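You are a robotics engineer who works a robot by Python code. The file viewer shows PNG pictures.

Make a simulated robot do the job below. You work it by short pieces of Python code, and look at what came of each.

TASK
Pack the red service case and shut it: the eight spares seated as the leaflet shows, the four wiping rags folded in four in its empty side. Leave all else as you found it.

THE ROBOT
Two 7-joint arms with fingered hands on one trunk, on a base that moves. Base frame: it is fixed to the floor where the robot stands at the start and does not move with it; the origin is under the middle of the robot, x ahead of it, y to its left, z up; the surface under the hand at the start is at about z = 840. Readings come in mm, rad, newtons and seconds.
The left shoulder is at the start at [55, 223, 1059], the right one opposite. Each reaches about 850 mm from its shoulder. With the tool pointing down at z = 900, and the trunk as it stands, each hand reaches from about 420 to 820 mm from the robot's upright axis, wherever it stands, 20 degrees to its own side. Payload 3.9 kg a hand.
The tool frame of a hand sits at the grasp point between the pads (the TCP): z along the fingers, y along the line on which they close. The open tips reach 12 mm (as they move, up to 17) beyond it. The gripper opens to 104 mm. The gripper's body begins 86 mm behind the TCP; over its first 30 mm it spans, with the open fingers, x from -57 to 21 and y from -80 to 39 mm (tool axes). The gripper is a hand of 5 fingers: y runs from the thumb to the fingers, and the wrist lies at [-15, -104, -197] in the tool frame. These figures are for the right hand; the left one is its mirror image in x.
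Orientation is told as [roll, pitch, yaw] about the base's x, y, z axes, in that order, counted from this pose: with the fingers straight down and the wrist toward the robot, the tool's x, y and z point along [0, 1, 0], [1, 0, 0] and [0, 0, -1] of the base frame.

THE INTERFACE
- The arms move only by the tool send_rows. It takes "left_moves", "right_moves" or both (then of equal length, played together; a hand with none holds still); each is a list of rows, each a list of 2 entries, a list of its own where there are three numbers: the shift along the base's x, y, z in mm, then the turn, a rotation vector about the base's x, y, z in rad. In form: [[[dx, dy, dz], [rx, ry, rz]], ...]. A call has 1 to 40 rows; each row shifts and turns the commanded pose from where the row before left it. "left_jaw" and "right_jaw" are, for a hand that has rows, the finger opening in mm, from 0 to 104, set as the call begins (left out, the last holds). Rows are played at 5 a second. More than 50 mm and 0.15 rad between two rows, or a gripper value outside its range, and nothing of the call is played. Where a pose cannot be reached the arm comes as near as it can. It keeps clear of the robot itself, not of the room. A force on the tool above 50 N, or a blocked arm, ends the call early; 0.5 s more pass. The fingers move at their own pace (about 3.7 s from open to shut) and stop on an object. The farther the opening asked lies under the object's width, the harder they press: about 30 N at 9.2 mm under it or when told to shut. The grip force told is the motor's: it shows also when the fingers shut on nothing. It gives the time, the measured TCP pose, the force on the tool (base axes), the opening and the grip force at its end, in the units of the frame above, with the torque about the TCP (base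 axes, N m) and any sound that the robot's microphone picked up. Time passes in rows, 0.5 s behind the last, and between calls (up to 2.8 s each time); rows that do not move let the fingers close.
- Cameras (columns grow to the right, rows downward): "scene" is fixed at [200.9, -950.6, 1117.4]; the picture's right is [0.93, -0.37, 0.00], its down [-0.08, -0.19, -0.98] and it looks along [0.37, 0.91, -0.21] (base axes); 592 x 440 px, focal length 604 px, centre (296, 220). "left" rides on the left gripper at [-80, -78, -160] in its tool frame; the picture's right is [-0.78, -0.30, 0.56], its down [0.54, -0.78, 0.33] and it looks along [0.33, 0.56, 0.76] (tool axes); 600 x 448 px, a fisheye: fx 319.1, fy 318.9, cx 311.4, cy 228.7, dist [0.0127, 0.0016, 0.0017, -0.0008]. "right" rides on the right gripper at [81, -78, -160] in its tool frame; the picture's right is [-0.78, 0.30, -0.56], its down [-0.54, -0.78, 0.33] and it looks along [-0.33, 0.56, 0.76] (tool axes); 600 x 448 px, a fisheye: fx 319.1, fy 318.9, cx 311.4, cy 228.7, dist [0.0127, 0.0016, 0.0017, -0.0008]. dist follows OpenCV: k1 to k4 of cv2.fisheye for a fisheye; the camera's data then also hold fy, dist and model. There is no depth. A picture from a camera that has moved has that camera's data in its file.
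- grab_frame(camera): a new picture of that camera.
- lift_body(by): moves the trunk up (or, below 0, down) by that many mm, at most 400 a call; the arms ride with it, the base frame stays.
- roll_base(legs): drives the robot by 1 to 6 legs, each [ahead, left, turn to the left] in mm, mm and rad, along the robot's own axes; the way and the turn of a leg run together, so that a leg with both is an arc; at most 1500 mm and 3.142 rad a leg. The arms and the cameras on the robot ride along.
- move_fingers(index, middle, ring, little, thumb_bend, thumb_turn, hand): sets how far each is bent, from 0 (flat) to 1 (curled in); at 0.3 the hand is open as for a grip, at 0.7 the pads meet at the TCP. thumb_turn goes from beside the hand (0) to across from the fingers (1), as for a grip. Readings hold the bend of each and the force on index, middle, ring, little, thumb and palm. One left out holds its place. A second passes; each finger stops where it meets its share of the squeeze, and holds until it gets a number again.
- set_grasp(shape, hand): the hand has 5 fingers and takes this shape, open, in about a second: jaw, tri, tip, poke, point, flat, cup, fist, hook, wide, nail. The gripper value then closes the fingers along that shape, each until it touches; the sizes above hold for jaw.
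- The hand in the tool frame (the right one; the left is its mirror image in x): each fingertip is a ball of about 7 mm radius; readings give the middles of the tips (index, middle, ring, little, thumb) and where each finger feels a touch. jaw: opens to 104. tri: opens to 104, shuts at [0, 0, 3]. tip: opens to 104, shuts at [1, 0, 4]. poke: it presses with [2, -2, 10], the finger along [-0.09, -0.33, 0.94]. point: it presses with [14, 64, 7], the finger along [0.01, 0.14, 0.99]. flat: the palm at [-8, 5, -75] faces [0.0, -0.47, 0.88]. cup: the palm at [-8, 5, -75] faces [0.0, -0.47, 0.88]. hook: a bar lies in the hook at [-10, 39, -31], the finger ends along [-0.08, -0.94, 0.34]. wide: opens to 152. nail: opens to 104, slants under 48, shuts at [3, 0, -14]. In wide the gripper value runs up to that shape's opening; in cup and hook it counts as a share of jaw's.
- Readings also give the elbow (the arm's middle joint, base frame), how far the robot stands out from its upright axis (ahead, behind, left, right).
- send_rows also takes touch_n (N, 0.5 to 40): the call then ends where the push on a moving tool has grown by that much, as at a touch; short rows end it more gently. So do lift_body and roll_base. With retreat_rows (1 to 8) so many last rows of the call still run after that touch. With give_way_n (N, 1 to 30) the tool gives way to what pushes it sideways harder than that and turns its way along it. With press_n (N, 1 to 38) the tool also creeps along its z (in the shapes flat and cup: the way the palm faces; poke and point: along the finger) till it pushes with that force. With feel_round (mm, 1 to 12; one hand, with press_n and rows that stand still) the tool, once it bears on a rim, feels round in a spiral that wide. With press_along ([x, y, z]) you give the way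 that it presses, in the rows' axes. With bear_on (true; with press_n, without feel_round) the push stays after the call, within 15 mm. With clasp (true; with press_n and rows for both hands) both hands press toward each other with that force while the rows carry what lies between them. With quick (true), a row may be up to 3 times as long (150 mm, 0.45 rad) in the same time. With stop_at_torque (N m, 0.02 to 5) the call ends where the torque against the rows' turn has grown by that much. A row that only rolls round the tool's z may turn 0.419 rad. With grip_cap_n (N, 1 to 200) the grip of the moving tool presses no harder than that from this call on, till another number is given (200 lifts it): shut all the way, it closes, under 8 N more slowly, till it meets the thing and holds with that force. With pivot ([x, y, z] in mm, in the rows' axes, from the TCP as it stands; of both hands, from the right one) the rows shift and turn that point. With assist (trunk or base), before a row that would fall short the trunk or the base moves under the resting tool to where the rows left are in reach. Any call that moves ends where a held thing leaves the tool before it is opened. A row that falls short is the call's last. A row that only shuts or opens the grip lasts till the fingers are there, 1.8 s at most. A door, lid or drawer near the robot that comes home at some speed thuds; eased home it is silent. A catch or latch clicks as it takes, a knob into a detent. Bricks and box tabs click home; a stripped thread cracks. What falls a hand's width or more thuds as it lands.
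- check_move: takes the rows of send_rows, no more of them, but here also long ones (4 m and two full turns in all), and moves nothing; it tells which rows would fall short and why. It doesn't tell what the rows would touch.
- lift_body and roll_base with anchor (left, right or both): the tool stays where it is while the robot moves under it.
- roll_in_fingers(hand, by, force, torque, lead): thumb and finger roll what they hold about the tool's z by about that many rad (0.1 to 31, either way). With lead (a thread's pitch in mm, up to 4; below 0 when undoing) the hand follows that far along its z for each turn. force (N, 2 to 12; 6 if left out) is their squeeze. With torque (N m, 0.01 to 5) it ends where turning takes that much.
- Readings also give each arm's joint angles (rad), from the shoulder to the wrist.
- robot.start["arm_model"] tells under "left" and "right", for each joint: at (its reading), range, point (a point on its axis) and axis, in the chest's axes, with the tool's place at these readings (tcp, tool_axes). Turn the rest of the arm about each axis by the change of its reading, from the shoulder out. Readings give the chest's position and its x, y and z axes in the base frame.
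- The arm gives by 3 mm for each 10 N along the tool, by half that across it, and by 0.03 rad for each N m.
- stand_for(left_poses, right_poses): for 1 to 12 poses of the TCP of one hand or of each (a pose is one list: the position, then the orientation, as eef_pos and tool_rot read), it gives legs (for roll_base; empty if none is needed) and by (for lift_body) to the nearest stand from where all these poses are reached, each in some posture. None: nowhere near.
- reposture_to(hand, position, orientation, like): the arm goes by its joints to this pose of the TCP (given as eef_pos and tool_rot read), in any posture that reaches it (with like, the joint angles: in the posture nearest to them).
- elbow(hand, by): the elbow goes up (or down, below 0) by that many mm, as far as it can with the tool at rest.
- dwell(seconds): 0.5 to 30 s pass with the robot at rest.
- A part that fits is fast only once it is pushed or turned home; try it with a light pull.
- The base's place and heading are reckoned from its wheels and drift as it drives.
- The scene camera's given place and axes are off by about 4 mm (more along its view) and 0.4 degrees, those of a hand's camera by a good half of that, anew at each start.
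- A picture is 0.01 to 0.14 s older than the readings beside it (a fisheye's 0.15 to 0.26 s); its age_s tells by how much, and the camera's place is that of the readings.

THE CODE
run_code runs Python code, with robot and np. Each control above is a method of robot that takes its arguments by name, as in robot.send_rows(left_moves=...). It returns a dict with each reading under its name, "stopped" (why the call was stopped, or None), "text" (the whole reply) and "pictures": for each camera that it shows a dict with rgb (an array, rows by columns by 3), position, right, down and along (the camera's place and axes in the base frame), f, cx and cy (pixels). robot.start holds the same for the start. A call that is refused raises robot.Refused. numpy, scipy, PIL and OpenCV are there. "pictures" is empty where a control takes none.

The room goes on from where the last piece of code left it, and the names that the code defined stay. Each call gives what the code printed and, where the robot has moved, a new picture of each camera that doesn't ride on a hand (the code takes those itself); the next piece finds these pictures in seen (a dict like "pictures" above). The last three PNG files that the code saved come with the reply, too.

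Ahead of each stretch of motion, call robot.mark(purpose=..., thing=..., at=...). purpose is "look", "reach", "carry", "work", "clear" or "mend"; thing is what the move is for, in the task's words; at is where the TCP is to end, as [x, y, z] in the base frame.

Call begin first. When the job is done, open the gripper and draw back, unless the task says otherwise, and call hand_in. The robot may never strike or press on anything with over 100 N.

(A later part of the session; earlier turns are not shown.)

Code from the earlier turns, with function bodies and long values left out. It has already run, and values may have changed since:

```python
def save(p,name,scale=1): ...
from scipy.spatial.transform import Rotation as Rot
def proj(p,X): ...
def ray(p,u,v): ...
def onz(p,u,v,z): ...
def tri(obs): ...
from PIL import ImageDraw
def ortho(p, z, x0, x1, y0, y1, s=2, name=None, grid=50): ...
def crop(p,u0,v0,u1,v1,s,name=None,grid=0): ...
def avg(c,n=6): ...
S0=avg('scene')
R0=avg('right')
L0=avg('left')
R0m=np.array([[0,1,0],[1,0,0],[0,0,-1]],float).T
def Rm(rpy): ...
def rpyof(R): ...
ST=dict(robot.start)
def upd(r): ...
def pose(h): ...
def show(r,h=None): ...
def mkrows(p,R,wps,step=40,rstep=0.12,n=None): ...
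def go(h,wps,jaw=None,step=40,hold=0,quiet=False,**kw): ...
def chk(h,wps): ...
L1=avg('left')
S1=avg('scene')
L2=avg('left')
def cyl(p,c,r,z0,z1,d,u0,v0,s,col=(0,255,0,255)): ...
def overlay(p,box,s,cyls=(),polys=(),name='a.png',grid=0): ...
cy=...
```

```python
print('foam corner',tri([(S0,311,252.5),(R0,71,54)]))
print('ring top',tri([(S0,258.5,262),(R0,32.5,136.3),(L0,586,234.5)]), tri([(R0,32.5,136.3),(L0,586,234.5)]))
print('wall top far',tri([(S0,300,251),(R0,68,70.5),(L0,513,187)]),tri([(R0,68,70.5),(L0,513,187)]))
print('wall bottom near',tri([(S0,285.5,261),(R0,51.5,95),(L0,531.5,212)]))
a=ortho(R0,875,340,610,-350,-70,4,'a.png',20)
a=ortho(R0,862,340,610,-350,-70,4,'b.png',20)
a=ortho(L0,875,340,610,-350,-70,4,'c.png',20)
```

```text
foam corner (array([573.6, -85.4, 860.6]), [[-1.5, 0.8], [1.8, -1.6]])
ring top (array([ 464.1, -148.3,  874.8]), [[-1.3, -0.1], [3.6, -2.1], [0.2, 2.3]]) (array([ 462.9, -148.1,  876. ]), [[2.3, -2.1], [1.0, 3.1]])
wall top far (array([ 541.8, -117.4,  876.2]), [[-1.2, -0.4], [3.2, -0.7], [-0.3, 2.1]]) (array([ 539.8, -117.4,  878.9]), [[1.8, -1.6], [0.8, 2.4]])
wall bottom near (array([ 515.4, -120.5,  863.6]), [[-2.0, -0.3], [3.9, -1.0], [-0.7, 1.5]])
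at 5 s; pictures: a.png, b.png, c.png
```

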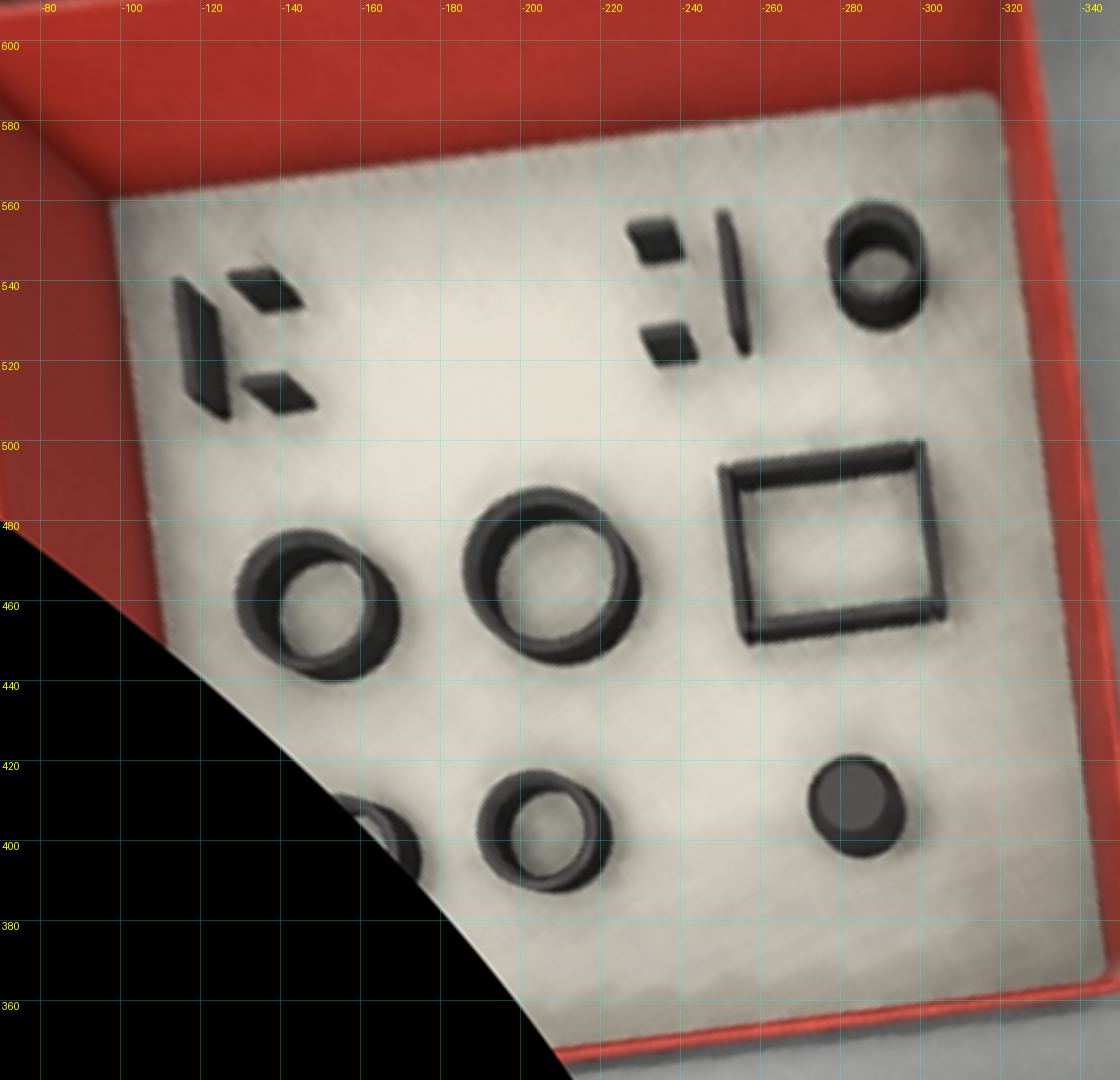

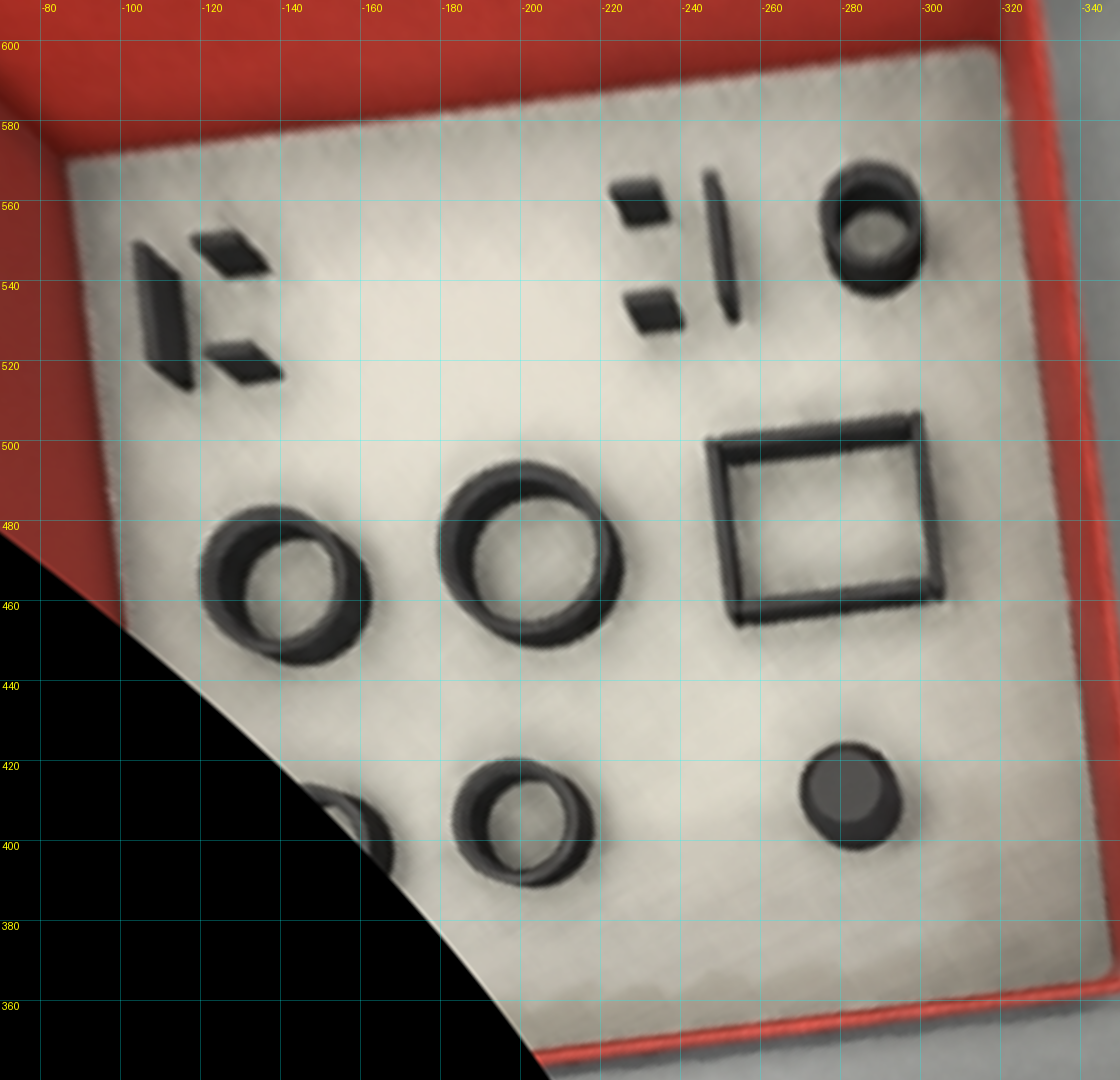

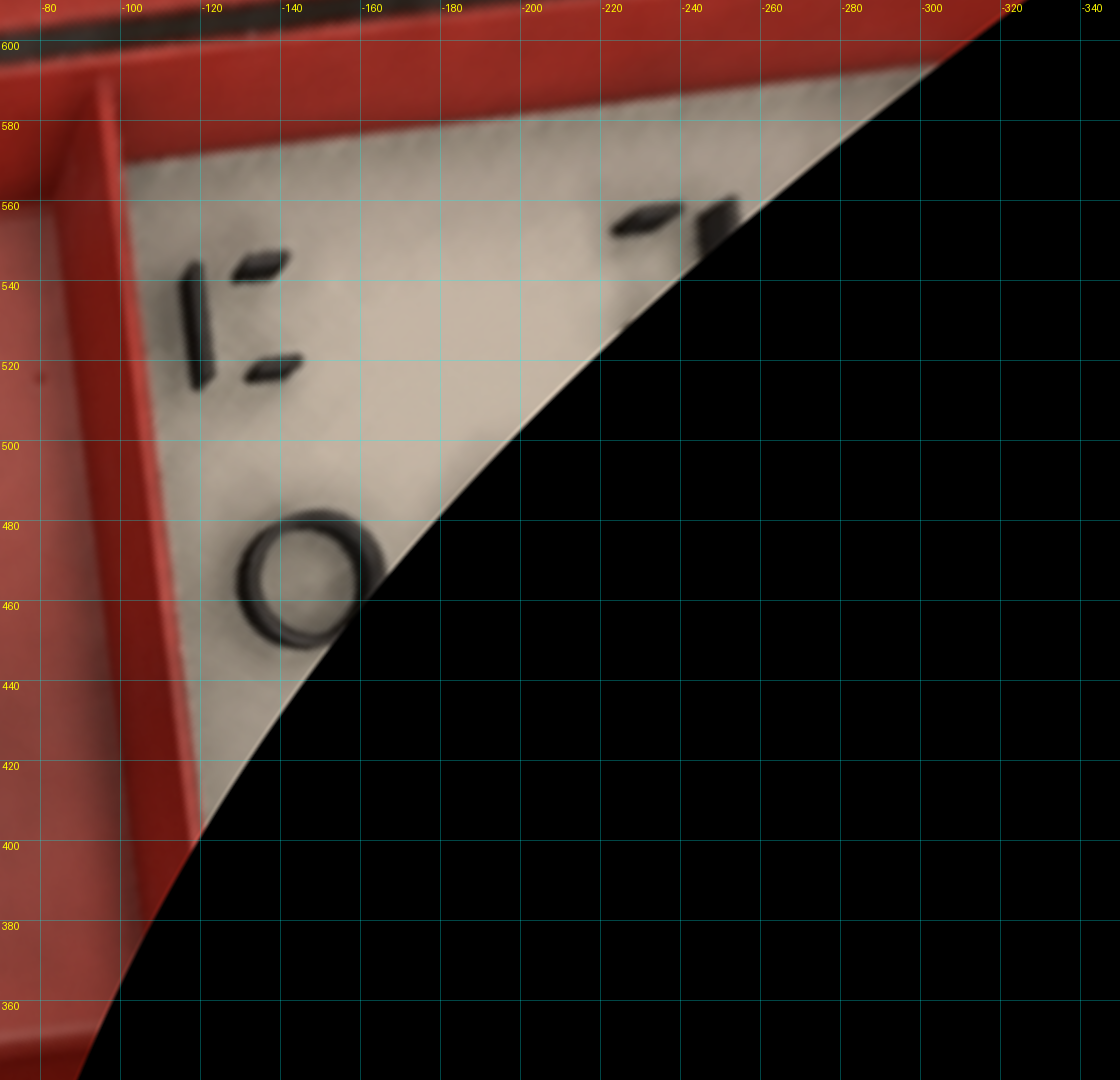

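```python
from scipy.optimize import least_squares
AM=robot.start['arm_model']
def fk(h,q,cp,cR):
    m=AM[h];T=np.eye(3);t=np.zeros(3);pts=[];ax=[]
    for i in range(7):
        p=np.array(m['point'][i]);a=np.array(m['axis'][i]);a=a/np.linalg.norm(a)
        pts.append(T@p+t);ax.append(T@a)
        R=Rot.from_rotvec(a*(q[i]-m['at'][i])).as_matrix()
        t=T@(p-R@p)+t;T=T@R
    tcp=T@np.array(m['tcp'])+t;R=T@np.array(m['tool_axes']).T
    return cp+cR@tcp,cR@R,[cp+cR@p for p in pts]
def chest_now(): return np.array(ST['chest position']),np.array(ST['chest axes']).T
def chest_at(x,y,h,dz=0):
    Rz=Rot.from_euler('z',h).as_matrix()
    return np.array([x,y,0])+Rz@np.array([17.7,-1.5,1065+dz]),Rz@Rot.from_euler('y',0.157).as_matrix()
p,R,pts=fk('left',ST['left_joint angles'],*chest_now());print(p,rpyof(R),np.round(pts),ST['chest position'],ST['robot x, y, heading'])
def ik(h,P_,R_,ch,q0=None,ez=1090):
    m=AM[h];lo,hi=np.array(m['range']).T
    if q0 is None:q0=np.array(ST[h+'_joint angles'])
    def f(q):
        p,R,pts=fk(h,q,*ch)
        return np.r_[p-P_,200*Rot.from_matrix(R@R_.T).as_rotvec(),0.02*(pts[3][2]-ez),0.3*(q-q0)]
    s=least_squares(f,np.clip(q0,lo+.06,hi-.06),bounds=(lo+.05,hi-.05))
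    p,R,pts=fk(h,s.x,*ch)
    return s.x,np.linalg.norm(s.fun[:6]),pts
A=0.121;CO=np.array([550.5,106,0]);RC=Rot.from_euler('z',A).as_matrix()
def tocase(X): return (np.asarray(X,float)-CO)@RC
def fromcase(U): return np.asarray(U,float)@RC.T+CO
def boxd(U,lo,hi):
    d=np.maximum(np.maximum(np.array(lo)-U,U-np.array(hi)),0);return np.linalg.norm(d,axis=-1)
def lidd(X):
    U=tocase(X)-[7,0,917.6];t=0.24
    V=np.stack([U[...,0]*np.cos(t)-U[...,2]*np.sin(t),U[...,1],U[...,0]*np.sin(t)+U[...,2]*np.cos(t)],-1)
    return boxd(V,[0,-434,0],[24,3,236])
def walld(X): return 293-tocase(X)[...,0]
def Rt(yaw,roll=0,pitch=0):
    # roll about the hand's own forward line (negative: top leans to the left), pitch about its side line
    return Rot.from_euler('z',yaw).as_matrix()@Rot.from_euler('y',pitch).as_matrix()@Rot.from_euler('x',roll).as_matrix()@R0m
def evalp(P_,R_,ch,name=''):
    q,e,pts=ik('left',np.array(P_,float),R_,ch)
    fore=np.linspace(pts[3],pts[5],12);up=np.linspace(pts[1],pts[3],12)
    cam=P_+R_@[-80,-78,-160]
    fl=np.array([P_+R_@v for v in ([15,-104,-197],[15,-70,-150],[15,-45,-115])])
    kn=np.array([P_+R_@v for v in ([-21,50,-45],[-21,20,-90],[-15,35,0],[55,50,-45])])
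    print(f'{name:10s} err {e:5.1f} fore {lidd(fore).min():4.0f} up {lidd(up).min():4.0f} cam {lidd(cam):4.0f} flange {lidd(fl).min():4.0f} fing {lidd(kn).min():4.0f} wall {min(walld(fore).min(),walld(fl).min()):4.0f}/{walld(kn).min():4.0f} q',q.round(2),pts[3].round())
tests=[('red',[684,213,875],Rt(-0.4)),('white',[632,21,858],Rt(-1.9,-0.4)),('white2',[632,21,858],Rt(-1.7,-0.5)),('orange',[794,-14,868],Rt(-1.2)),('tape',[801,85,852],Rt(-1.0)),('brass2',[768,372,872],Rt(0)),('brass1',[553,496,872],Rt(0.3)),
('s red',[465,-149,897],Rt(-0.6)),('s white',[472,-208,880],Rt(-1.2,-0.4)),('s orange',[552,-291,890],Rt(-0.8)),('s tube',[536,-187,875],Rt(0.12)),('s block',[480,-279,880],Rt(0.12)),('s block2',[480,-279,880],Rt(-1.45)),('s tape',[414,-285,875],Rt(-1.0)),('s brass',[401,-160,895],Rt(-0.8))]
for st in [(120,100,-0.52),(110,150,-0.6),(125,50,-0.45)]:
    print(st)
    for n,P_,R_ in tests: evalp(np.array(P_,float),R_,chest_at(*st),n)
```

```text
[638.20566796 301.49583147 990.71955098] [ 0.00709159  0.00109208 -0.60079034] [[  54.  155. 1059.]
 [  54.  225. 1059.]
 [ 121.  297. 1063.]
 [ 289.  453. 1079.]
 [ 381.  439. 1113.]
 [ 560.  372. 1188.]
 [ 587.  353. 1144.]] [16.2, -0.2, 1064.7] [-1.4, -0.1, -0.001]
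(120, 100, -0.52)
red        err   0.0 fore  152 up  338 cam   57 flange  138 fing  121 wall  179/  77 q [ 1.7   1.57 -1.49  2.23  1.12 -1.17  0.87] [ 461.  540. 1060.]
white      err   0.0 fore  102 up  224 cam   33 flange   98 fing   17 wall   95/ 183 q [ 1.87  0.82 -1.88  1.42  2.46 -1.24 -0.88] [ 597.  345. 1087.]
white2     err   0.0 fore  113 up  236 cam   34 flange  105 fing   31 wall   92/ 167 q [ 1.88  0.87 -1.93  1.45  2.52 -1.15 -0.73] [ 592.  360. 1087.]
orange     err   0.0 fore  105 up  217 cam   70 flange  144 fing  165 wall   62/   0 q [ 1.87  0.8  -1.78  1.32  1.83 -0.85 -0.22] [ 598.  337. 1088.]
tape       err   0.0 fore  149 up  279 cam   83 flange  153 fing  193 wall   53/ -24 q [ 1.92  1.05 -1.89  1.52  1.71 -0.79 -0.05] [ 570.  416. 1088.]
brass2     err   0.0 fore  273 up  340 cam  192 flange  273 fing  303 wall   88/ -11 q [ 1.18  1.74 -1.07  1.89  1.18 -1.03  0.83] [ 417.  563. 1087.]
brass1     err   1.0 fore  391 up  340 cam  295 flange  390 fing  368 wall  290/ 191 q [ 1.79  2.52 -1.54  2.38  1.16 -1.16  0.75] [ 163.  572. 1044.]
s red      err   0.0 fore   35 up   39 cam  260 flange  165 fing   53 wall  253/ 335 q [ 1.82  0.22 -1.54  2.05  1.04 -1.69  1.71] [ 585.  152. 1090.]
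s white    err   0.0 fore   24 up   96 cam  182 flange   90 fing   48 wall  229/ 330 q [ 1.83  0.41 -1.71  1.82  1.4  -0.74  0.97] [ 602.  212. 1089.]
s orange   err   0.0 fore   45 up   45 cam  191 flange   88 fing    0 wall  290/ 265 q [ 1.82  0.01 -1.61  1.35  1.09 -1.26  1.15] [ 555.   90. 1089.]
s tube     err   0.0 fore   45 up   45 cam  159 flange  116 fing    7 wall  290/ 293 q [ 1.82  0.02 -1.64  1.56  1.13 -1.87  2.12] [ 555.   91. 1090.]
s block    err   0.0 fore  128 up  128 cam  226 flange  182 fing   74 wall  376/ 359 q [ 1.83 -0.33 -1.64  1.15  1.14 -1.84  2.04] [ 479.    8. 1090.]
s block2   err   0.0 fore   28 up   28 cam  227 flange  124 fing   69 wall  272/ 354 q [ 1.82  0.11 -1.63  1.52  1.32 -0.96  0.6 ] [ 570.  116. 1089.]
s tape     err   0.0 fore   66 up   66 cam  315 flange  207 fing  118 wall  312/ 404 q [ 1.82 -0.08 -1.62  1.62  1.04 -1.31  1.32] [ 536.   64. 1089.]
s brass    err   0.0 fore   27 up   27 cam  323 flange  219 fing  116 wall  270/ 399 q [ 1.82  0.12 -1.53  2.11  1.04 -1.66  1.68] [ 572.  120. 1090.]
(110, 150, -0.6)
red        err   0.0 fore  152 up  354 cam   57 flange  138 fing  121 wall  179/  77 q [ 2.55  1.51 -2.37  2.23  1.08 -1.18  1.01] [ 493.  553. 1073.]
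white      err   0.0 fore  105 up  232 cam   33 flange   98 fing   17 wall   95/ 183 q [ 1.87  0.8  -1.89  1.36  2.47 -1.22 -0.85] [ 606.  351. 1087.]
white2     err   0.0 fore  116 up  246 cam   34 flange  105 fing   31 wall   92/ 167 q [ 1.88  0.85 -1.93  1.39  2.53 -1.12 -0.7 ] [ 603.  367. 1087.]
orange     err   0.0 fore  109 up  225 cam   70 flange  144 fing  165 wall   62/   0 q [ 1.86  0.78 -1.79  1.26  1.81 -0.85 -0.18] [ 607.  343. 1088.]
tape       err   0.0 fore  150 up  293 cam   83 flange  153 fing  193 wall   53/ -24 q [ 1.92  1.04 -1.89  1.49  1.66 -0.79  0.03] [ 585.  427. 1088.]
brass2     err   0.0 fore  273 up  356 cam  192 flange  273 fing  303 wall   88/ -11 q [ 1.22  1.75 -1.11  1.94  1.13 -1.08  0.94] [ 439.  590. 1087.]
brass1     err   6.1 fore  389 up  356 cam  295 flange  390 fing  368 wall  290/ 191 q [ 1.96  2.52 -1.56  2.46  1.1  -1.39  0.83] [ 196.  614. 1001.]
s red      err   0.0 fore   46 up   50 cam  260 flange  165 fing   53 wall  261/ 335 q [ 1.82  0.21 -1.55  1.91  1.03 -1.66  1.68] [ 576.  160. 1090.]
s white    err   0.0 fore   27 up   98 cam  182 flange   90 fing   48 wall  234/ 330 q [ 1.83  0.38 -1.72  1.69  1.43 -0.74  0.94] [ 596.  213. 1089.]
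s orange   err   0.0 fore   65 up   65 cam  191 flange   88 fing    0 wall  311/ 265 q [ 1.82 -0.03 -1.63  1.15  1.12 -1.22  1.09] [ 534.   94. 1089.]
s tube     err   0.0 fore   61 up   61 cam  159 flange  116 fing    7 wall  307/ 293 q [ 1.82 -0.01 -1.65  1.39  1.12 -1.83  2.06] [ 537.   99. 1090.]
s block    err   5.9 fore  145 up  145 cam  226 flange  182 fing   74 wall  397/ 359 q [ 1.77 -0.35 -1.57  0.95  1.02 -1.82  1.93] [ 456.   24. 1073.]
s block2   err   0.0 fore   44 up   44 cam  227 flange  124 fing   69 wall  288/ 354 q [ 1.82  0.07 -1.65  1.35  1.37 -0.95  0.53] [ 554.  121. 1089.]
s tape     err   0.0 fore   83 up   83 cam  315 flange  207 fing  118 wall  330/ 404 q [ 1.82 -0.11 -1.64  1.44  1.07 -1.27  1.26] [ 517.   76. 1089.]
s brass    err   0.0 fore   41 up   41 cam  323 flange  219 fing  116 wall  280/ 399 q [ 1.82  0.11 -1.54  1.97  1.03 -1.63  1.64] [ 561.  132. 1090.]
(125, 50, -0.45)
red        err   0.0 fore  152 up  329 cam   57 flange  138 fing  121 wall  179/  77 q [ 0.61  1.65 -0.45  2.19  1.2  -1.03  0.76] [ 423.  518. 1082.]
white      err   0.0 fore   96 up  213 cam   33 flange   98 fing   17 wall   95/ 183 q [ 1.88  0.84 -1.89  1.45  2.46 -1.28 -0.92] [ 581.  335. 1087.]
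white2     err   0.0 fore  107 up  225 cam   34 flange  105 fing   31 wall   92/ 167 q [ 1.89  0.89 -1.93  1.47  2.51 -1.2  -0.78] [ 576.  349. 1087.]
orange     err   0.0 fore   99 up  206 cam   70 flange  144 fing  165 wall   62/   0 q [ 1.87  0.82 -1.78  1.35  1.87 -0.86 -0.3 ] [ 584.  326. 1088.]
tape       err   0.0 fore  144 up  264 cam   83 flange  153 fing  193 wall   53/ -24 q [ 1.93  1.06 -1.89  1.51  1.78 -0.8  -0.17] [ 550.  399. 1088.]
brass2     err   0.0 fore  273 up  331 cam  192 flange  273 fing  303 wall   88/ -11 q [ 1.11  1.72 -1.    1.8   1.25 -0.98  0.69] [ 397.  529. 1086.]
brass1     err   0.0 fore  392 up  331 cam  295 flange  390 fing  368 wall  290/ 191 q [ 1.61  2.47 -1.51  2.25  1.25 -0.96  0.67] [ 151.  530. 1089.]
s red      err   0.0 fore   30 up   34 cam  260 flange  165 fing   53 wall  249/ 335 q [ 1.82  0.27 -1.52  2.18  1.05 -1.7   1.72] [ 590.  148. 1090.]
s white    err   0.0 fore   26 up   97 cam  182 flange   90 fing   48 wall  232/ 330 q [ 1.83  0.47 -1.71  1.93  1.4  -0.74  0.96] [ 599.  213. 1089.]
s orange   err   0.0 fore   33 up   33 cam  191 flange   88 fing    0 wall  278/ 265 q [ 1.82  0.07 -1.6   1.52  1.07 -1.28  1.19] [ 568.   87. 1089.]
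s tube     err   0.0 fore   34 up   34 cam  159 flange  116 fing    7 wall  279/ 293 q [ 1.82  0.06 -1.63  1.72  1.13 -1.89  2.15] [ 567.   85. 1090.]
s block    err   0.0 fore  105 up  105 cam  226 flange  182 fing   74 wall  352/ 359 q [ 1.83 -0.27 -1.62  1.37  1.14 -1.89  2.12] [ 505.   -3. 1090.]
s block2   err   0.0 fore   19 up   19 cam  227 flange  124 fing   69 wall  264/ 354 q [ 1.82  0.16 -1.62  1.67  1.3  -0.98  0.63] [ 579.  113. 1089.]
s tape     err   0.0 fore   54 up   54 cam  315 flange  207 fing  118 wall  300/ 404 q [ 1.82 -0.04 -1.61  1.78  1.02 -1.34  1.37] [ 550.   54. 1089.]
s brass    err   0.0 fore   20 up   20 cam  323 flange  219 fing  116 wall  265/ 399 q [ 1.82  0.15 -1.51  2.24  1.05 -1.68  1.71] [ 578.  111. 1090.]
at 5 s; pictures: none, as the robot has not moved
```

```python
tests=[('red',[684,213,875],Rt(-0.3)),('tube',[605,378,858],Rt(0)),('block',[757,236,855],Rt(-0.65)),('brass2',[768,372,872],Rt(-0.3)),('brass1',[553,496,872],Rt(0.0)),
('s red',[465,-149,897],Rt(-0.4)),('s white',[472,-208,880],Rt(-0.8,-0.4)),('s orange',[552,-291,890],Rt(-0.8)),('s tube',[536,-187,875],Rt(0.12)),('s block',[480,-279,880],Rt(0.12)),('s tape',[414,-285,875],Rt(-0.6,0.2)),('s brass',[401,-160,895],Rt(-0.6))]
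for st in [(130,-20,0),(130,-30,-0.15),(135,-60,0.0),(100,0,-0.15)]:
    print(st)
    for n,P_,R_ in tests: evalp(np.array(P_,float),R_,chest_at(*st),n)
```

```text
(130, -20, 0)
red        err   0.0 fore  143 up  380 cam   46 flange  133 fing  124 wall  183/  79 q [ 1.9   1.01 -1.76  1.87  1.26 -0.98  0.68] [ 373.  471. 1089.]
tube       err   0.0 fore  293 up  405 cam  193 flange  281 fing  245 wall  249/ 150 q [ 2.48  1.47 -2.38  2.03  1.22 -0.95  0.67] [ 230.  528. 1080.]
block      err   0.0 fore  205 up  354 cam  111 flange  203 fing  191 wall   94/  -2 q [ 1.88  0.87 -1.84  1.4   1.81 -0.81 -0.19] [ 411.  440. 1088.]
brass2     err   0.0 fore  304 up  379 cam  210 flange  304 fing  294 wall   80/ -23 q [ 1.91  1.01 -1.83  1.27  1.74 -0.86 -0.08] [ 375.  470. 1088.]
brass1     err   0.0 fore  422 up  405 cam  322 flange  405 fing  361 wall  286/ 187 q [ 1.26  1.77 -1.15  1.88  1.55 -0.87  0.16] [ 147.  528. 1087.]
s red      err   0.0 fore  104 up  105 cam  257 flange  172 fing   56 wall  323/ 338 q [ 1.82 -0.02 -1.51  2.08  1.04 -1.66  1.67] [ 511.  176. 1090.]
s white    err   0.0 fore   99 up  141 cam  207 flange  115 fing   42 wall  317/ 324 q [ 1.82  0.14 -1.67  1.94  1.16 -0.84  1.34] [ 512.  228. 1089.]
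s orange   err   0.0 fore  102 up  102 cam  191 flange   88 fing    0 wall  349/ 265 q [ 1.82 -0.27 -1.58  1.39  1.15 -1.15  0.97] [ 495.   97. 1089.]
s tube     err   0.0 fore   97 up   97 cam  159 flange  116 fing    7 wall  344/ 293 q [ 1.83 -0.23 -1.61  1.64  1.07 -1.76  1.95] [ 499.  110. 1090.]
s block    err  41.7 fore  115 up  115 cam  226 flange  182 fing   74 wall  362/ 359 q [ 1.82 -0.35 -1.57  1.6   1.08 -1.68  2.01] [ 485.   72. 1089.]
s tape     err  38.9 fore  113 up  113 cam  335 flange  240 fing  123 wall  362/ 408 q [ 1.81 -0.35 -1.57  1.78  0.97 -1.53  1.47] [ 486.   72. 1083.]
s brass    err   0.0 fore   95 up   95 cam  323 flange  227 fing  116 wall  329/ 400 q [ 1.82 -0.1  -1.5   2.19  1.04 -1.65  1.67] [ 508.  151. 1090.]
(130, -30, -0.15)
red        err   0.0 fore  143 up  356 cam   46 flange  133 fing  124 wall  183/  79 q [ 2.04  1.28 -1.89  1.99  1.26 -0.98  0.67] [ 373.  471. 1087.]
tube       err   0.0 fore  293 up  369 cam  193 flange  281 fing  245 wall  249/ 150 q [ 1.28  1.79 -1.21  2.09  1.26 -0.9   0.6 ] [ 223.  509. 1088.]
block      err   0.0 fore  205 up  337 cam  111 flange  203 fing  191 wall   94/  -2 q [ 1.96  1.13 -1.91  1.53  1.77 -0.81 -0.17] [ 413.  445. 1088.]
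brass2     err   0.0 fore  304 up  355 cam  210 flange  304 fing  294 wall   80/ -23 q [ 2.04  1.27 -1.95  1.38  1.72 -0.86 -0.08] [ 375.  470. 1087.]
brass1     err   0.0 fore  422 up  369 cam  322 flange  405 fing  361 wall  286/ 187 q [ 1.5   2.01 -1.41  1.89  1.62 -0.85  0.04] [ 146.  501. 1089.]
s red      err   0.0 fore   68 up   68 cam  257 flange  172 fing   56 wall  293/ 338 q [ 1.82  0.13 -1.51  2.21  1.06 -1.73  1.78] [ 544.  157. 1090.]
s white    err   0.0 fore   78 up  119 cam  207 flange  115 fing   42 wall  286/ 324 q [ 1.83  0.33 -1.68  2.09  1.08 -0.89  1.46] [ 543.  221. 1089.]
s orange   err   0.0 fore   66 up   66 cam  191 flange   88 fing    0 wall  311/ 265 q [ 1.82 -0.06 -1.58  1.57  1.1  -1.22  1.09] [ 533.   94. 1089.]
s tube     err   0.0 fore   64 up   64 cam  159 flange  116 fing    7 wall  309/ 293 q [ 1.82 -0.04 -1.61  1.8   1.09 -1.83  2.05] [ 535.   99. 1090.]
s block    err   3.8 fore  111 up  111 cam  226 flange  182 fing   74 wall  360/ 359 q [ 1.81 -0.35 -1.57  1.54  1.09 -1.88  2.08] [ 495.    7. 1084.]
s tape     err   6.0 fore  111 up  111 cam  335 flange  240 fing  123 wall  360/ 408 q [ 1.8  -0.35 -1.57  1.76  1.   -1.73  1.55] [ 495.    7. 1082.]
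s brass    err   0.0 fore   58 up   58 cam  323 flange  227 fing  116 wall  301/ 400 q [ 1.81  0.03 -1.49  2.31  1.06 -1.73  1.78] [ 540.  123. 1090.]
(135, -60, 0.0)
red        err   0.0 fore  143 up  368 cam   46 flange  133 fing  124 wall  183/  79 q [ 1.93  1.11 -1.79  1.86  1.32 -0.94  0.56] [ 352.  447. 1088.]
tube       err   0.0 fore  293 up  393 cam  193 flange  281 fing  245 wall  249/ 150 q [ 1.76  1.56 -1.62  1.96  1.28 -0.97  0.48] [ 214.  491. 1058.]
block      err   0.0 fore  205 up  338 cam  111 flange  203 fing  191 wall   94/  -2 q [ 1.89  0.93 -1.85  1.37  1.89 -0.82 -0.32] [ 400.  414. 1088.]
brass2     err   0.0 fore  302 up  358 cam  210 flange  304 fing  294 wall   80/ -23 q [ 1.92  1.04 -1.85  1.19  1.84 -0.87 -0.23] [ 371.  436. 1088.]
brass1     err   0.0 fore  422 up  393 cam  322 flange  405 fing  361 wall  286/ 187 q [ 1.28  1.79 -1.19  1.76  1.66 -0.86 -0.02] [ 147.  487. 1088.]
s red      err   0.0 fore   98 up   98 cam  257 flange  172 fing   56 wall  318/ 338 q [ 1.82  0.09 -1.5   2.21  1.05 -1.67  1.69] [ 517.  173. 1090.]
s white    err   0.0 fore   99 up  142 cam  207 flange  115 fing   42 wall  317/ 324 q [ 1.83  0.26 -1.67  2.06  1.15 -0.84  1.33] [ 511.  228. 1089.]
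s orange   err   0.0 fore   87 up   87 cam  191 flange   88 fing    0 wall  334/ 265 q [ 1.82 -0.14 -1.57  1.56  1.13 -1.18  1.02] [ 511.   97. 1089.]
s tube     err   0.0 fore   84 up   84 cam  159 flange  116 fing    7 wall  330/ 293 q [ 1.82 -0.11 -1.6   1.8   1.07 -1.79  1.98] [ 513.  107. 1090.]
s block    err  17.6 fore  115 up  115 cam  226 flange  182 fing   74 wall  362/ 359 q [ 1.83 -0.35 -1.57  1.65  1.1  -1.79  2.05] [ 490.   32. 1090.]
s tape     err  17.6 fore  114 up  114 cam  335 flange  240 fing  123 wall  362/ 408 q [ 1.82 -0.35 -1.57  1.85  1.   -1.64  1.52] [ 490.   32. 1088.]
s brass    err   0.0 fore   85 up   85 cam  323 flange  227 fing  116 wall  322/ 400 q [ 1.81  0.   -1.49  2.33  1.05 -1.67  1.7 ] [ 517.  144. 1090.]
(100, 0, -0.15)
red        err   0.0 fore  143 up  380 cam   46 flange  133 fing  124 wall  183/  79 q [ 1.95  1.15 -1.81  1.89  1.24 -0.99  0.71] [ 380.  477. 1088.]
tube       err   0.0 fore  293 up  404 cam  193 flange  281 fing  245 wall  249/ 150 q [ 0.88  1.67 -0.79  2.06  1.2  -0.95  0.71] [ 235.  536. 1083.]
block      err   0.0 fore  205 up  357 cam  111 flange  203 fing  191 wall   94/  -2 q [ 1.91  1.01 -1.87  1.42  1.78 -0.8  -0.15] [ 415.  448. 1088.]
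brass2     err   0.0 fore  304 up  382 cam  210 flange  304 fing  294 wall   80/ -23 q [ 1.96  1.16 -1.89  1.3   1.71 -0.86 -0.03] [ 377.  480. 1088.]
brass1     err   0.0 fore  422 up  404 cam  322 flange  405 fing  361 wall  286/ 187 q [ 1.45  1.92 -1.35  1.91  1.53 -0.86  0.2 ] [ 147.  537. 1089.]
s red      err   0.0 fore  102 up  103 cam  257 flange  172 fing   56 wall  322/ 338 q [ 1.82  0.1  -1.52  2.06  1.04 -1.66  1.68] [ 513.  175. 1090.]
s white    err   0.0 fore   96 up  139 cam  207 flange  115 fing   42 wall  314/ 324 q [ 1.83  0.25 -1.68  1.92  1.16 -0.85  1.35] [ 515.  227. 1089.]
s orange   err   0.0 fore  103 up  103 cam  191 flange   88 fing    0 wall  350/ 265 q [ 1.82 -0.15 -1.59  1.36  1.15 -1.15  0.97] [ 494.   97. 1089.]
s tube     err   0.0 fore   97 up   97 cam  159 flange  116 fing    7 wall  344/ 293 q [ 1.82 -0.11 -1.62  1.61  1.07 -1.76  1.95] [ 499.  110. 1090.]
s block    err  15.9 fore  136 up  136 cam  226 flange  182 fing   74 wall  386/ 359 q [ 1.8  -0.35 -1.57  1.42  1.05 -1.78  1.97] [ 465.   37. 1081.]
s tape     err  12.4 fore  135 up  135 cam  335 flange  240 fing  123 wall  386/ 408 q [ 1.79 -0.35 -1.57  1.63  0.97 -1.64  1.44] [ 466.   37. 1078.]
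s brass    err   0.0 fore   94 up   94 cam  323 flange  227 fing  116 wall  328/ 400 q [ 1.82  0.02 -1.51  2.17  1.04 -1.65  1.67] [ 509.  150. 1090.]
at 5 s; pictures: none, as the robot has not moved
```

```python
def drive(x,y,h,**kw):
    x0,y0,h0=ST['robot x, y, heading'];th=h-h0
    D=np.array([[np.cos(h0),np.sin(h0)],[-np.sin(h0),np.cos(h0)]])@[x-x0,y-y0]
    V=np.eye(2) if abs(th)<1e-4 else np.array([[np.sin(th),-(1-np.cos(th))],[1-np.cos(th),np.sin(th)]])/th
    a=np.linalg.solve(V,D)
    r=upd(robot.roll_base(legs=[[float(a[0]),float(a[1]),float(th)]],**kw));show(r);print(r['robot x, y, heading'],r['chest position']);return r
robot.mark(purpose='reach',thing='red-capped spare',at=[684,213,875])
drive(100,-30,-0.15,anchor='left')
r=upd(robot.set_grasp(shape='tri',hand='left'));print(r['left_fingertips'],r['left_bend'],r['left_gripper_width'])
L3=avg('left');save(L3,'a.png',2)
R3=avg('right');save(R3,'b.png',2)
```

```text
t 8.1 stopped: None
left pos [638.  301.8 990.4] rot [ 0.009 -0.002 -0.6  ] F [-0.2, -0.3, 0.0] w 103.8 gf 0.1 ff [0.0, 0.0, 0.0, 0.1, 0.0, 0.0]
   q [1.726, 1.398, -1.157, 1.742, 1.698, -1.333, -0.094] elb [307.0, 488.0, 1067.0]
right pos [ 473.3 -481.7  977. ] rot [ 0.002  0.002 -0.147] F [0.1, 0.0, 0.0] w 103.8 gf 0.0 ff [0.0, 0.1, 0.0, 0.0, 0.1, 0.1]
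   q [0.333, 1.806, 0.068, 2.089, 1.559, -1.114, 0.586] elb [81.0, -574.0, 1140.0]
[103.4, -27.9, -0.146] [115.5, -31.8, 1065.0]
[[-8.0, 57.8, 3.1], [9.1, 59.1, 3.7], [24.5, -7.2, -53.1], [36.8, -8.9, -57.0], [0.1, -59.8, 1.3]] [0.31, 0.3, 0.94, 0.93, 0.3, 0.97] 102.0
at 9 s; pictures: scene, a.png, b.png
```

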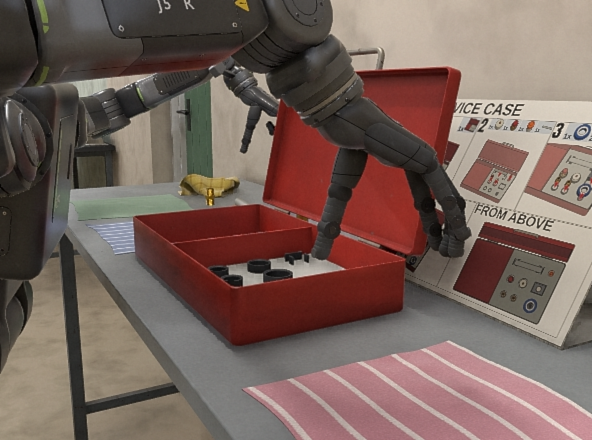

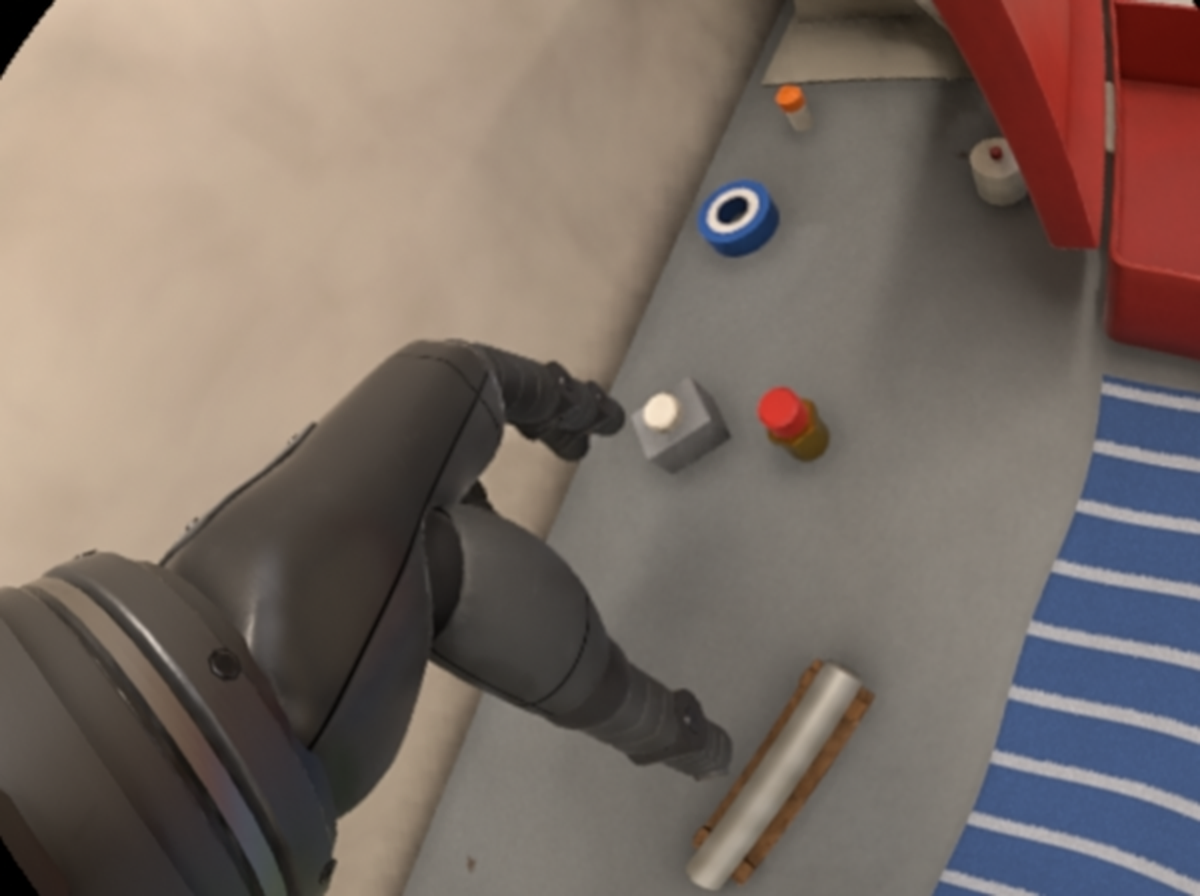

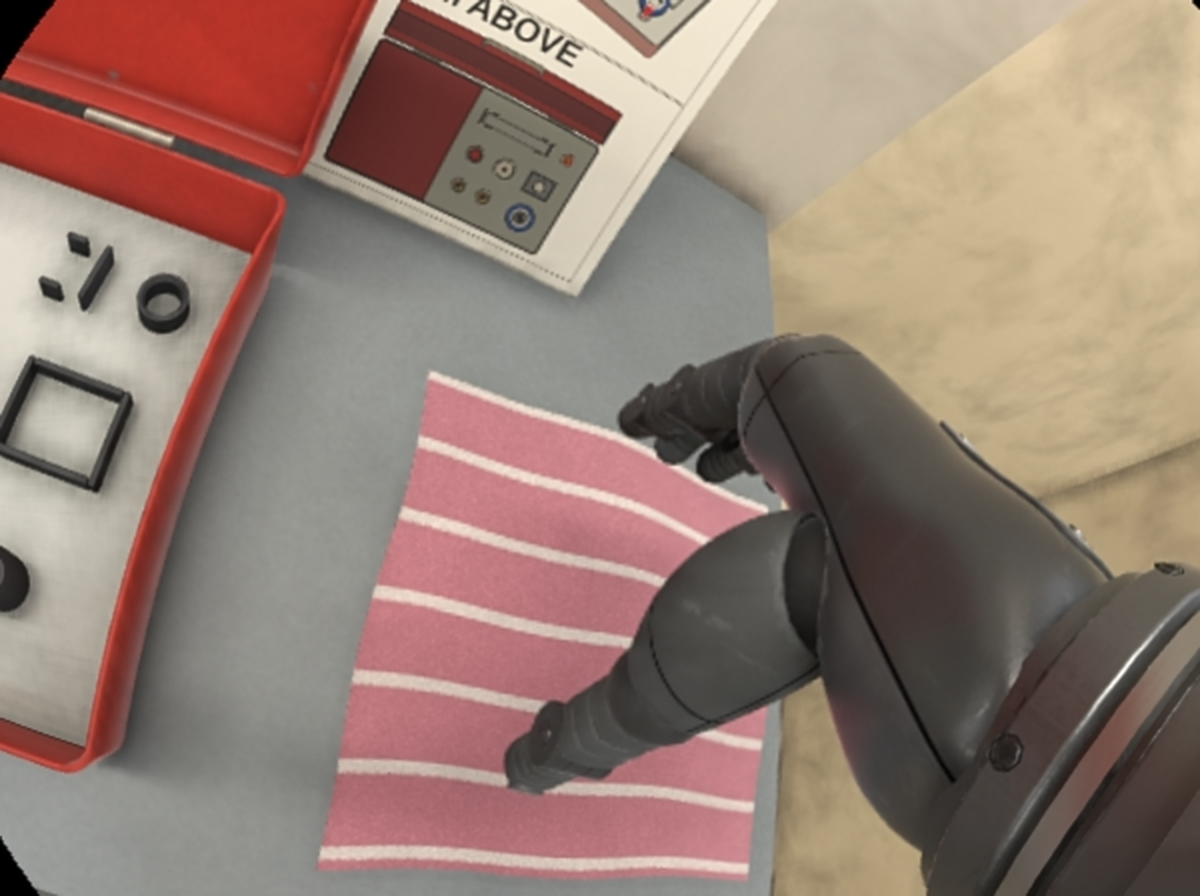

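```python
print(onz(L3,390,204,884))
robot.mark(purpose='reach',thing='red-capped spare',at=[684,213,878])
r=go('left',[([680,220,940],[0,0,-0.6]),([684,213,910],None,15)],jaw=48,step=20,hold=2)
print(r['left_fingertips'])
L4=avg('left');save(L4,'a.png',2)
cy=[(684.5,213,11,866,884),(684.5,213,12,840,858)]
overlay(L4,(260,200,460,400),5,cy,name='b.png',grid=10)
```

```text
[682.44910585 210.86509181 884.        ]
t 12.2 stopped: None
left pos [683.8 213.8 909.9] rot [-0.002  0.    -0.602] F [0.0, 0.1, 0.1] w 47.8 gf 0.1 ff [0.1, 0.0, 0.1, 0.0, 0.0, 0.0]
   q [1.576, 1.201, -1.227, 1.756, 1.496, -1.136, 0.096] elb [365.0, 459.0, 1046.0]
  >> left joints allow a turn about the tool's z of: [2.618, -3.142]
[[-10.2, 31.2, 3.6], [9.1, 30.7, 4.1], [24.8, -6.6, -54.5], [36.7, -8.1, -62.1], [0.5, -31.6, 2.4]]
at 12 s; pictures: scene, a.png, b.png
```

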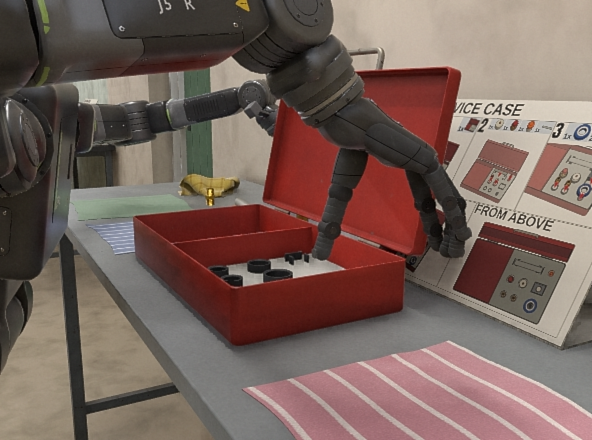

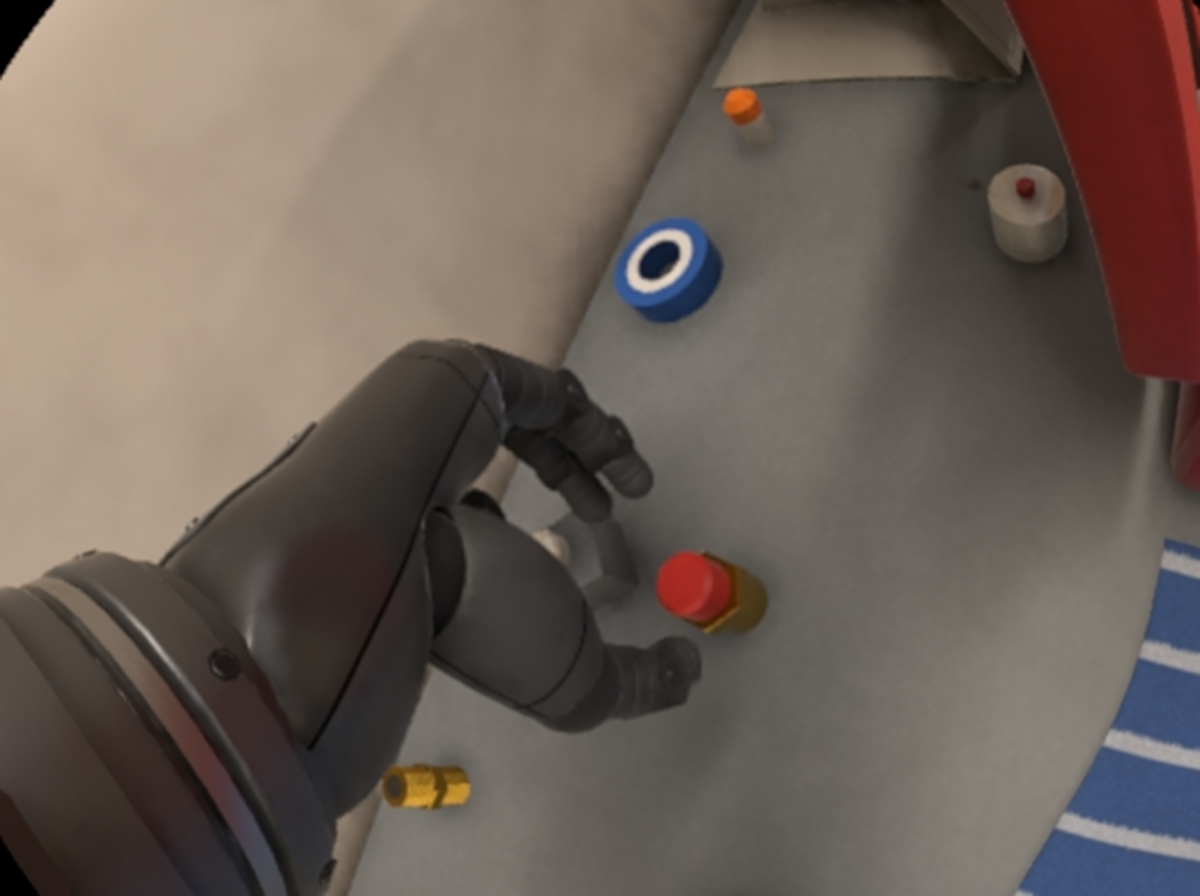

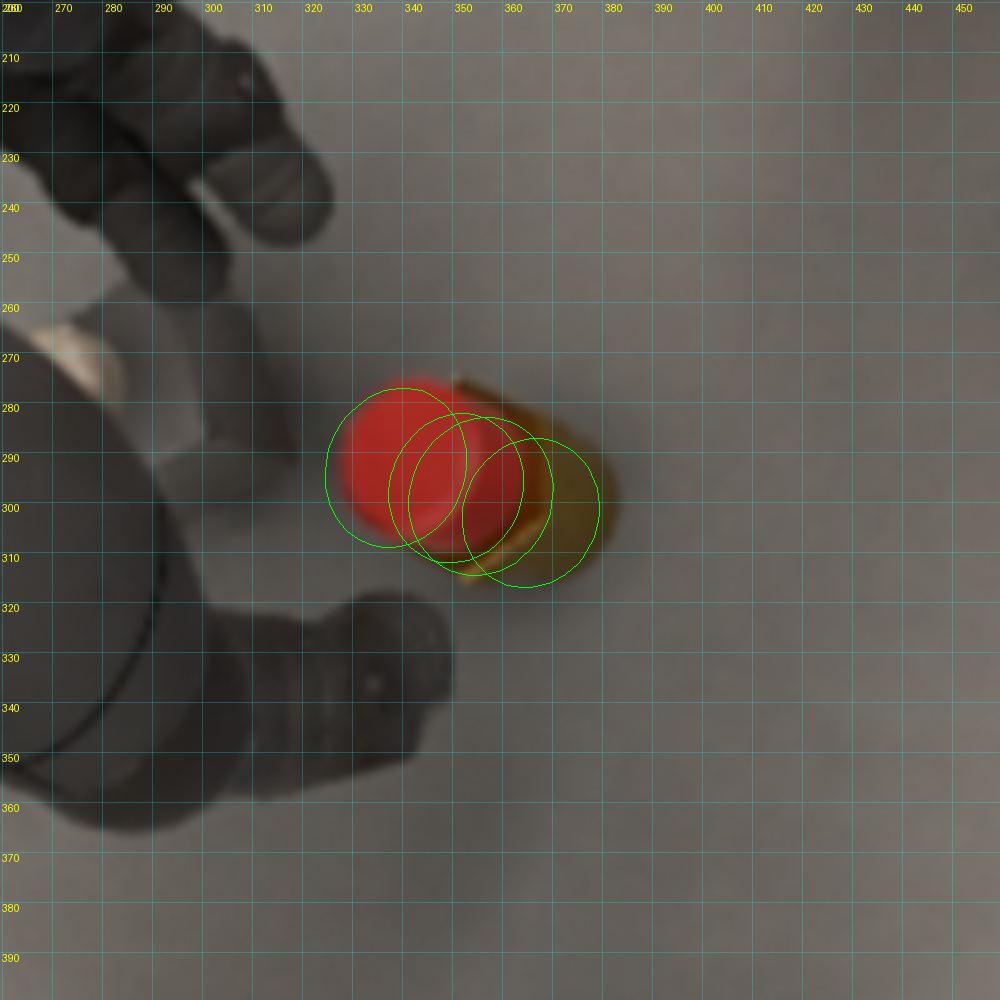

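```python
def tips(h):
    p,R=pose(h);return np.array([p+R@np.array(t) for t in ST[h+'_fingertips']])
def drawtips(im,p,box,s,T,r=7):
    d=ImageDraw.Draw(im,'RGBA')
    for t in T:
        u,v=proj(p,t);rr=r*p['f']/np.linalg.norm(t-p['position'])*s
        x,y=(u-box[0]+.5)*s,(v-box[1]+.5)*s;d.ellipse([x-rr,y-rr,x+rr,y+rr],outline=(255,255,0,255))
    return im
print(tri([(L4,342,290.3),(L3,390,204)]),onz(L4,342,290.3,884))
box=(260,200,460,400)
cy=[(683.5,210.5,10.7,868,884),(683.5,210.5,12.5,840,858)]
im=overlay(L4,box,5,cy,name=None);drawtips(im,L4,box,5,tips('left')[[0,1,4]]).save('a.png')
crop(L4,290,20,560,180,4.5,'b.png',10)
```

```text
(array([683.8, 210.4, 882.1]), [[0.3, 0.2], [-0.2, -0.1]]) [682.99935083 210.17235172 884.        ]
at 12 s; pictures: a.png, b.png
```

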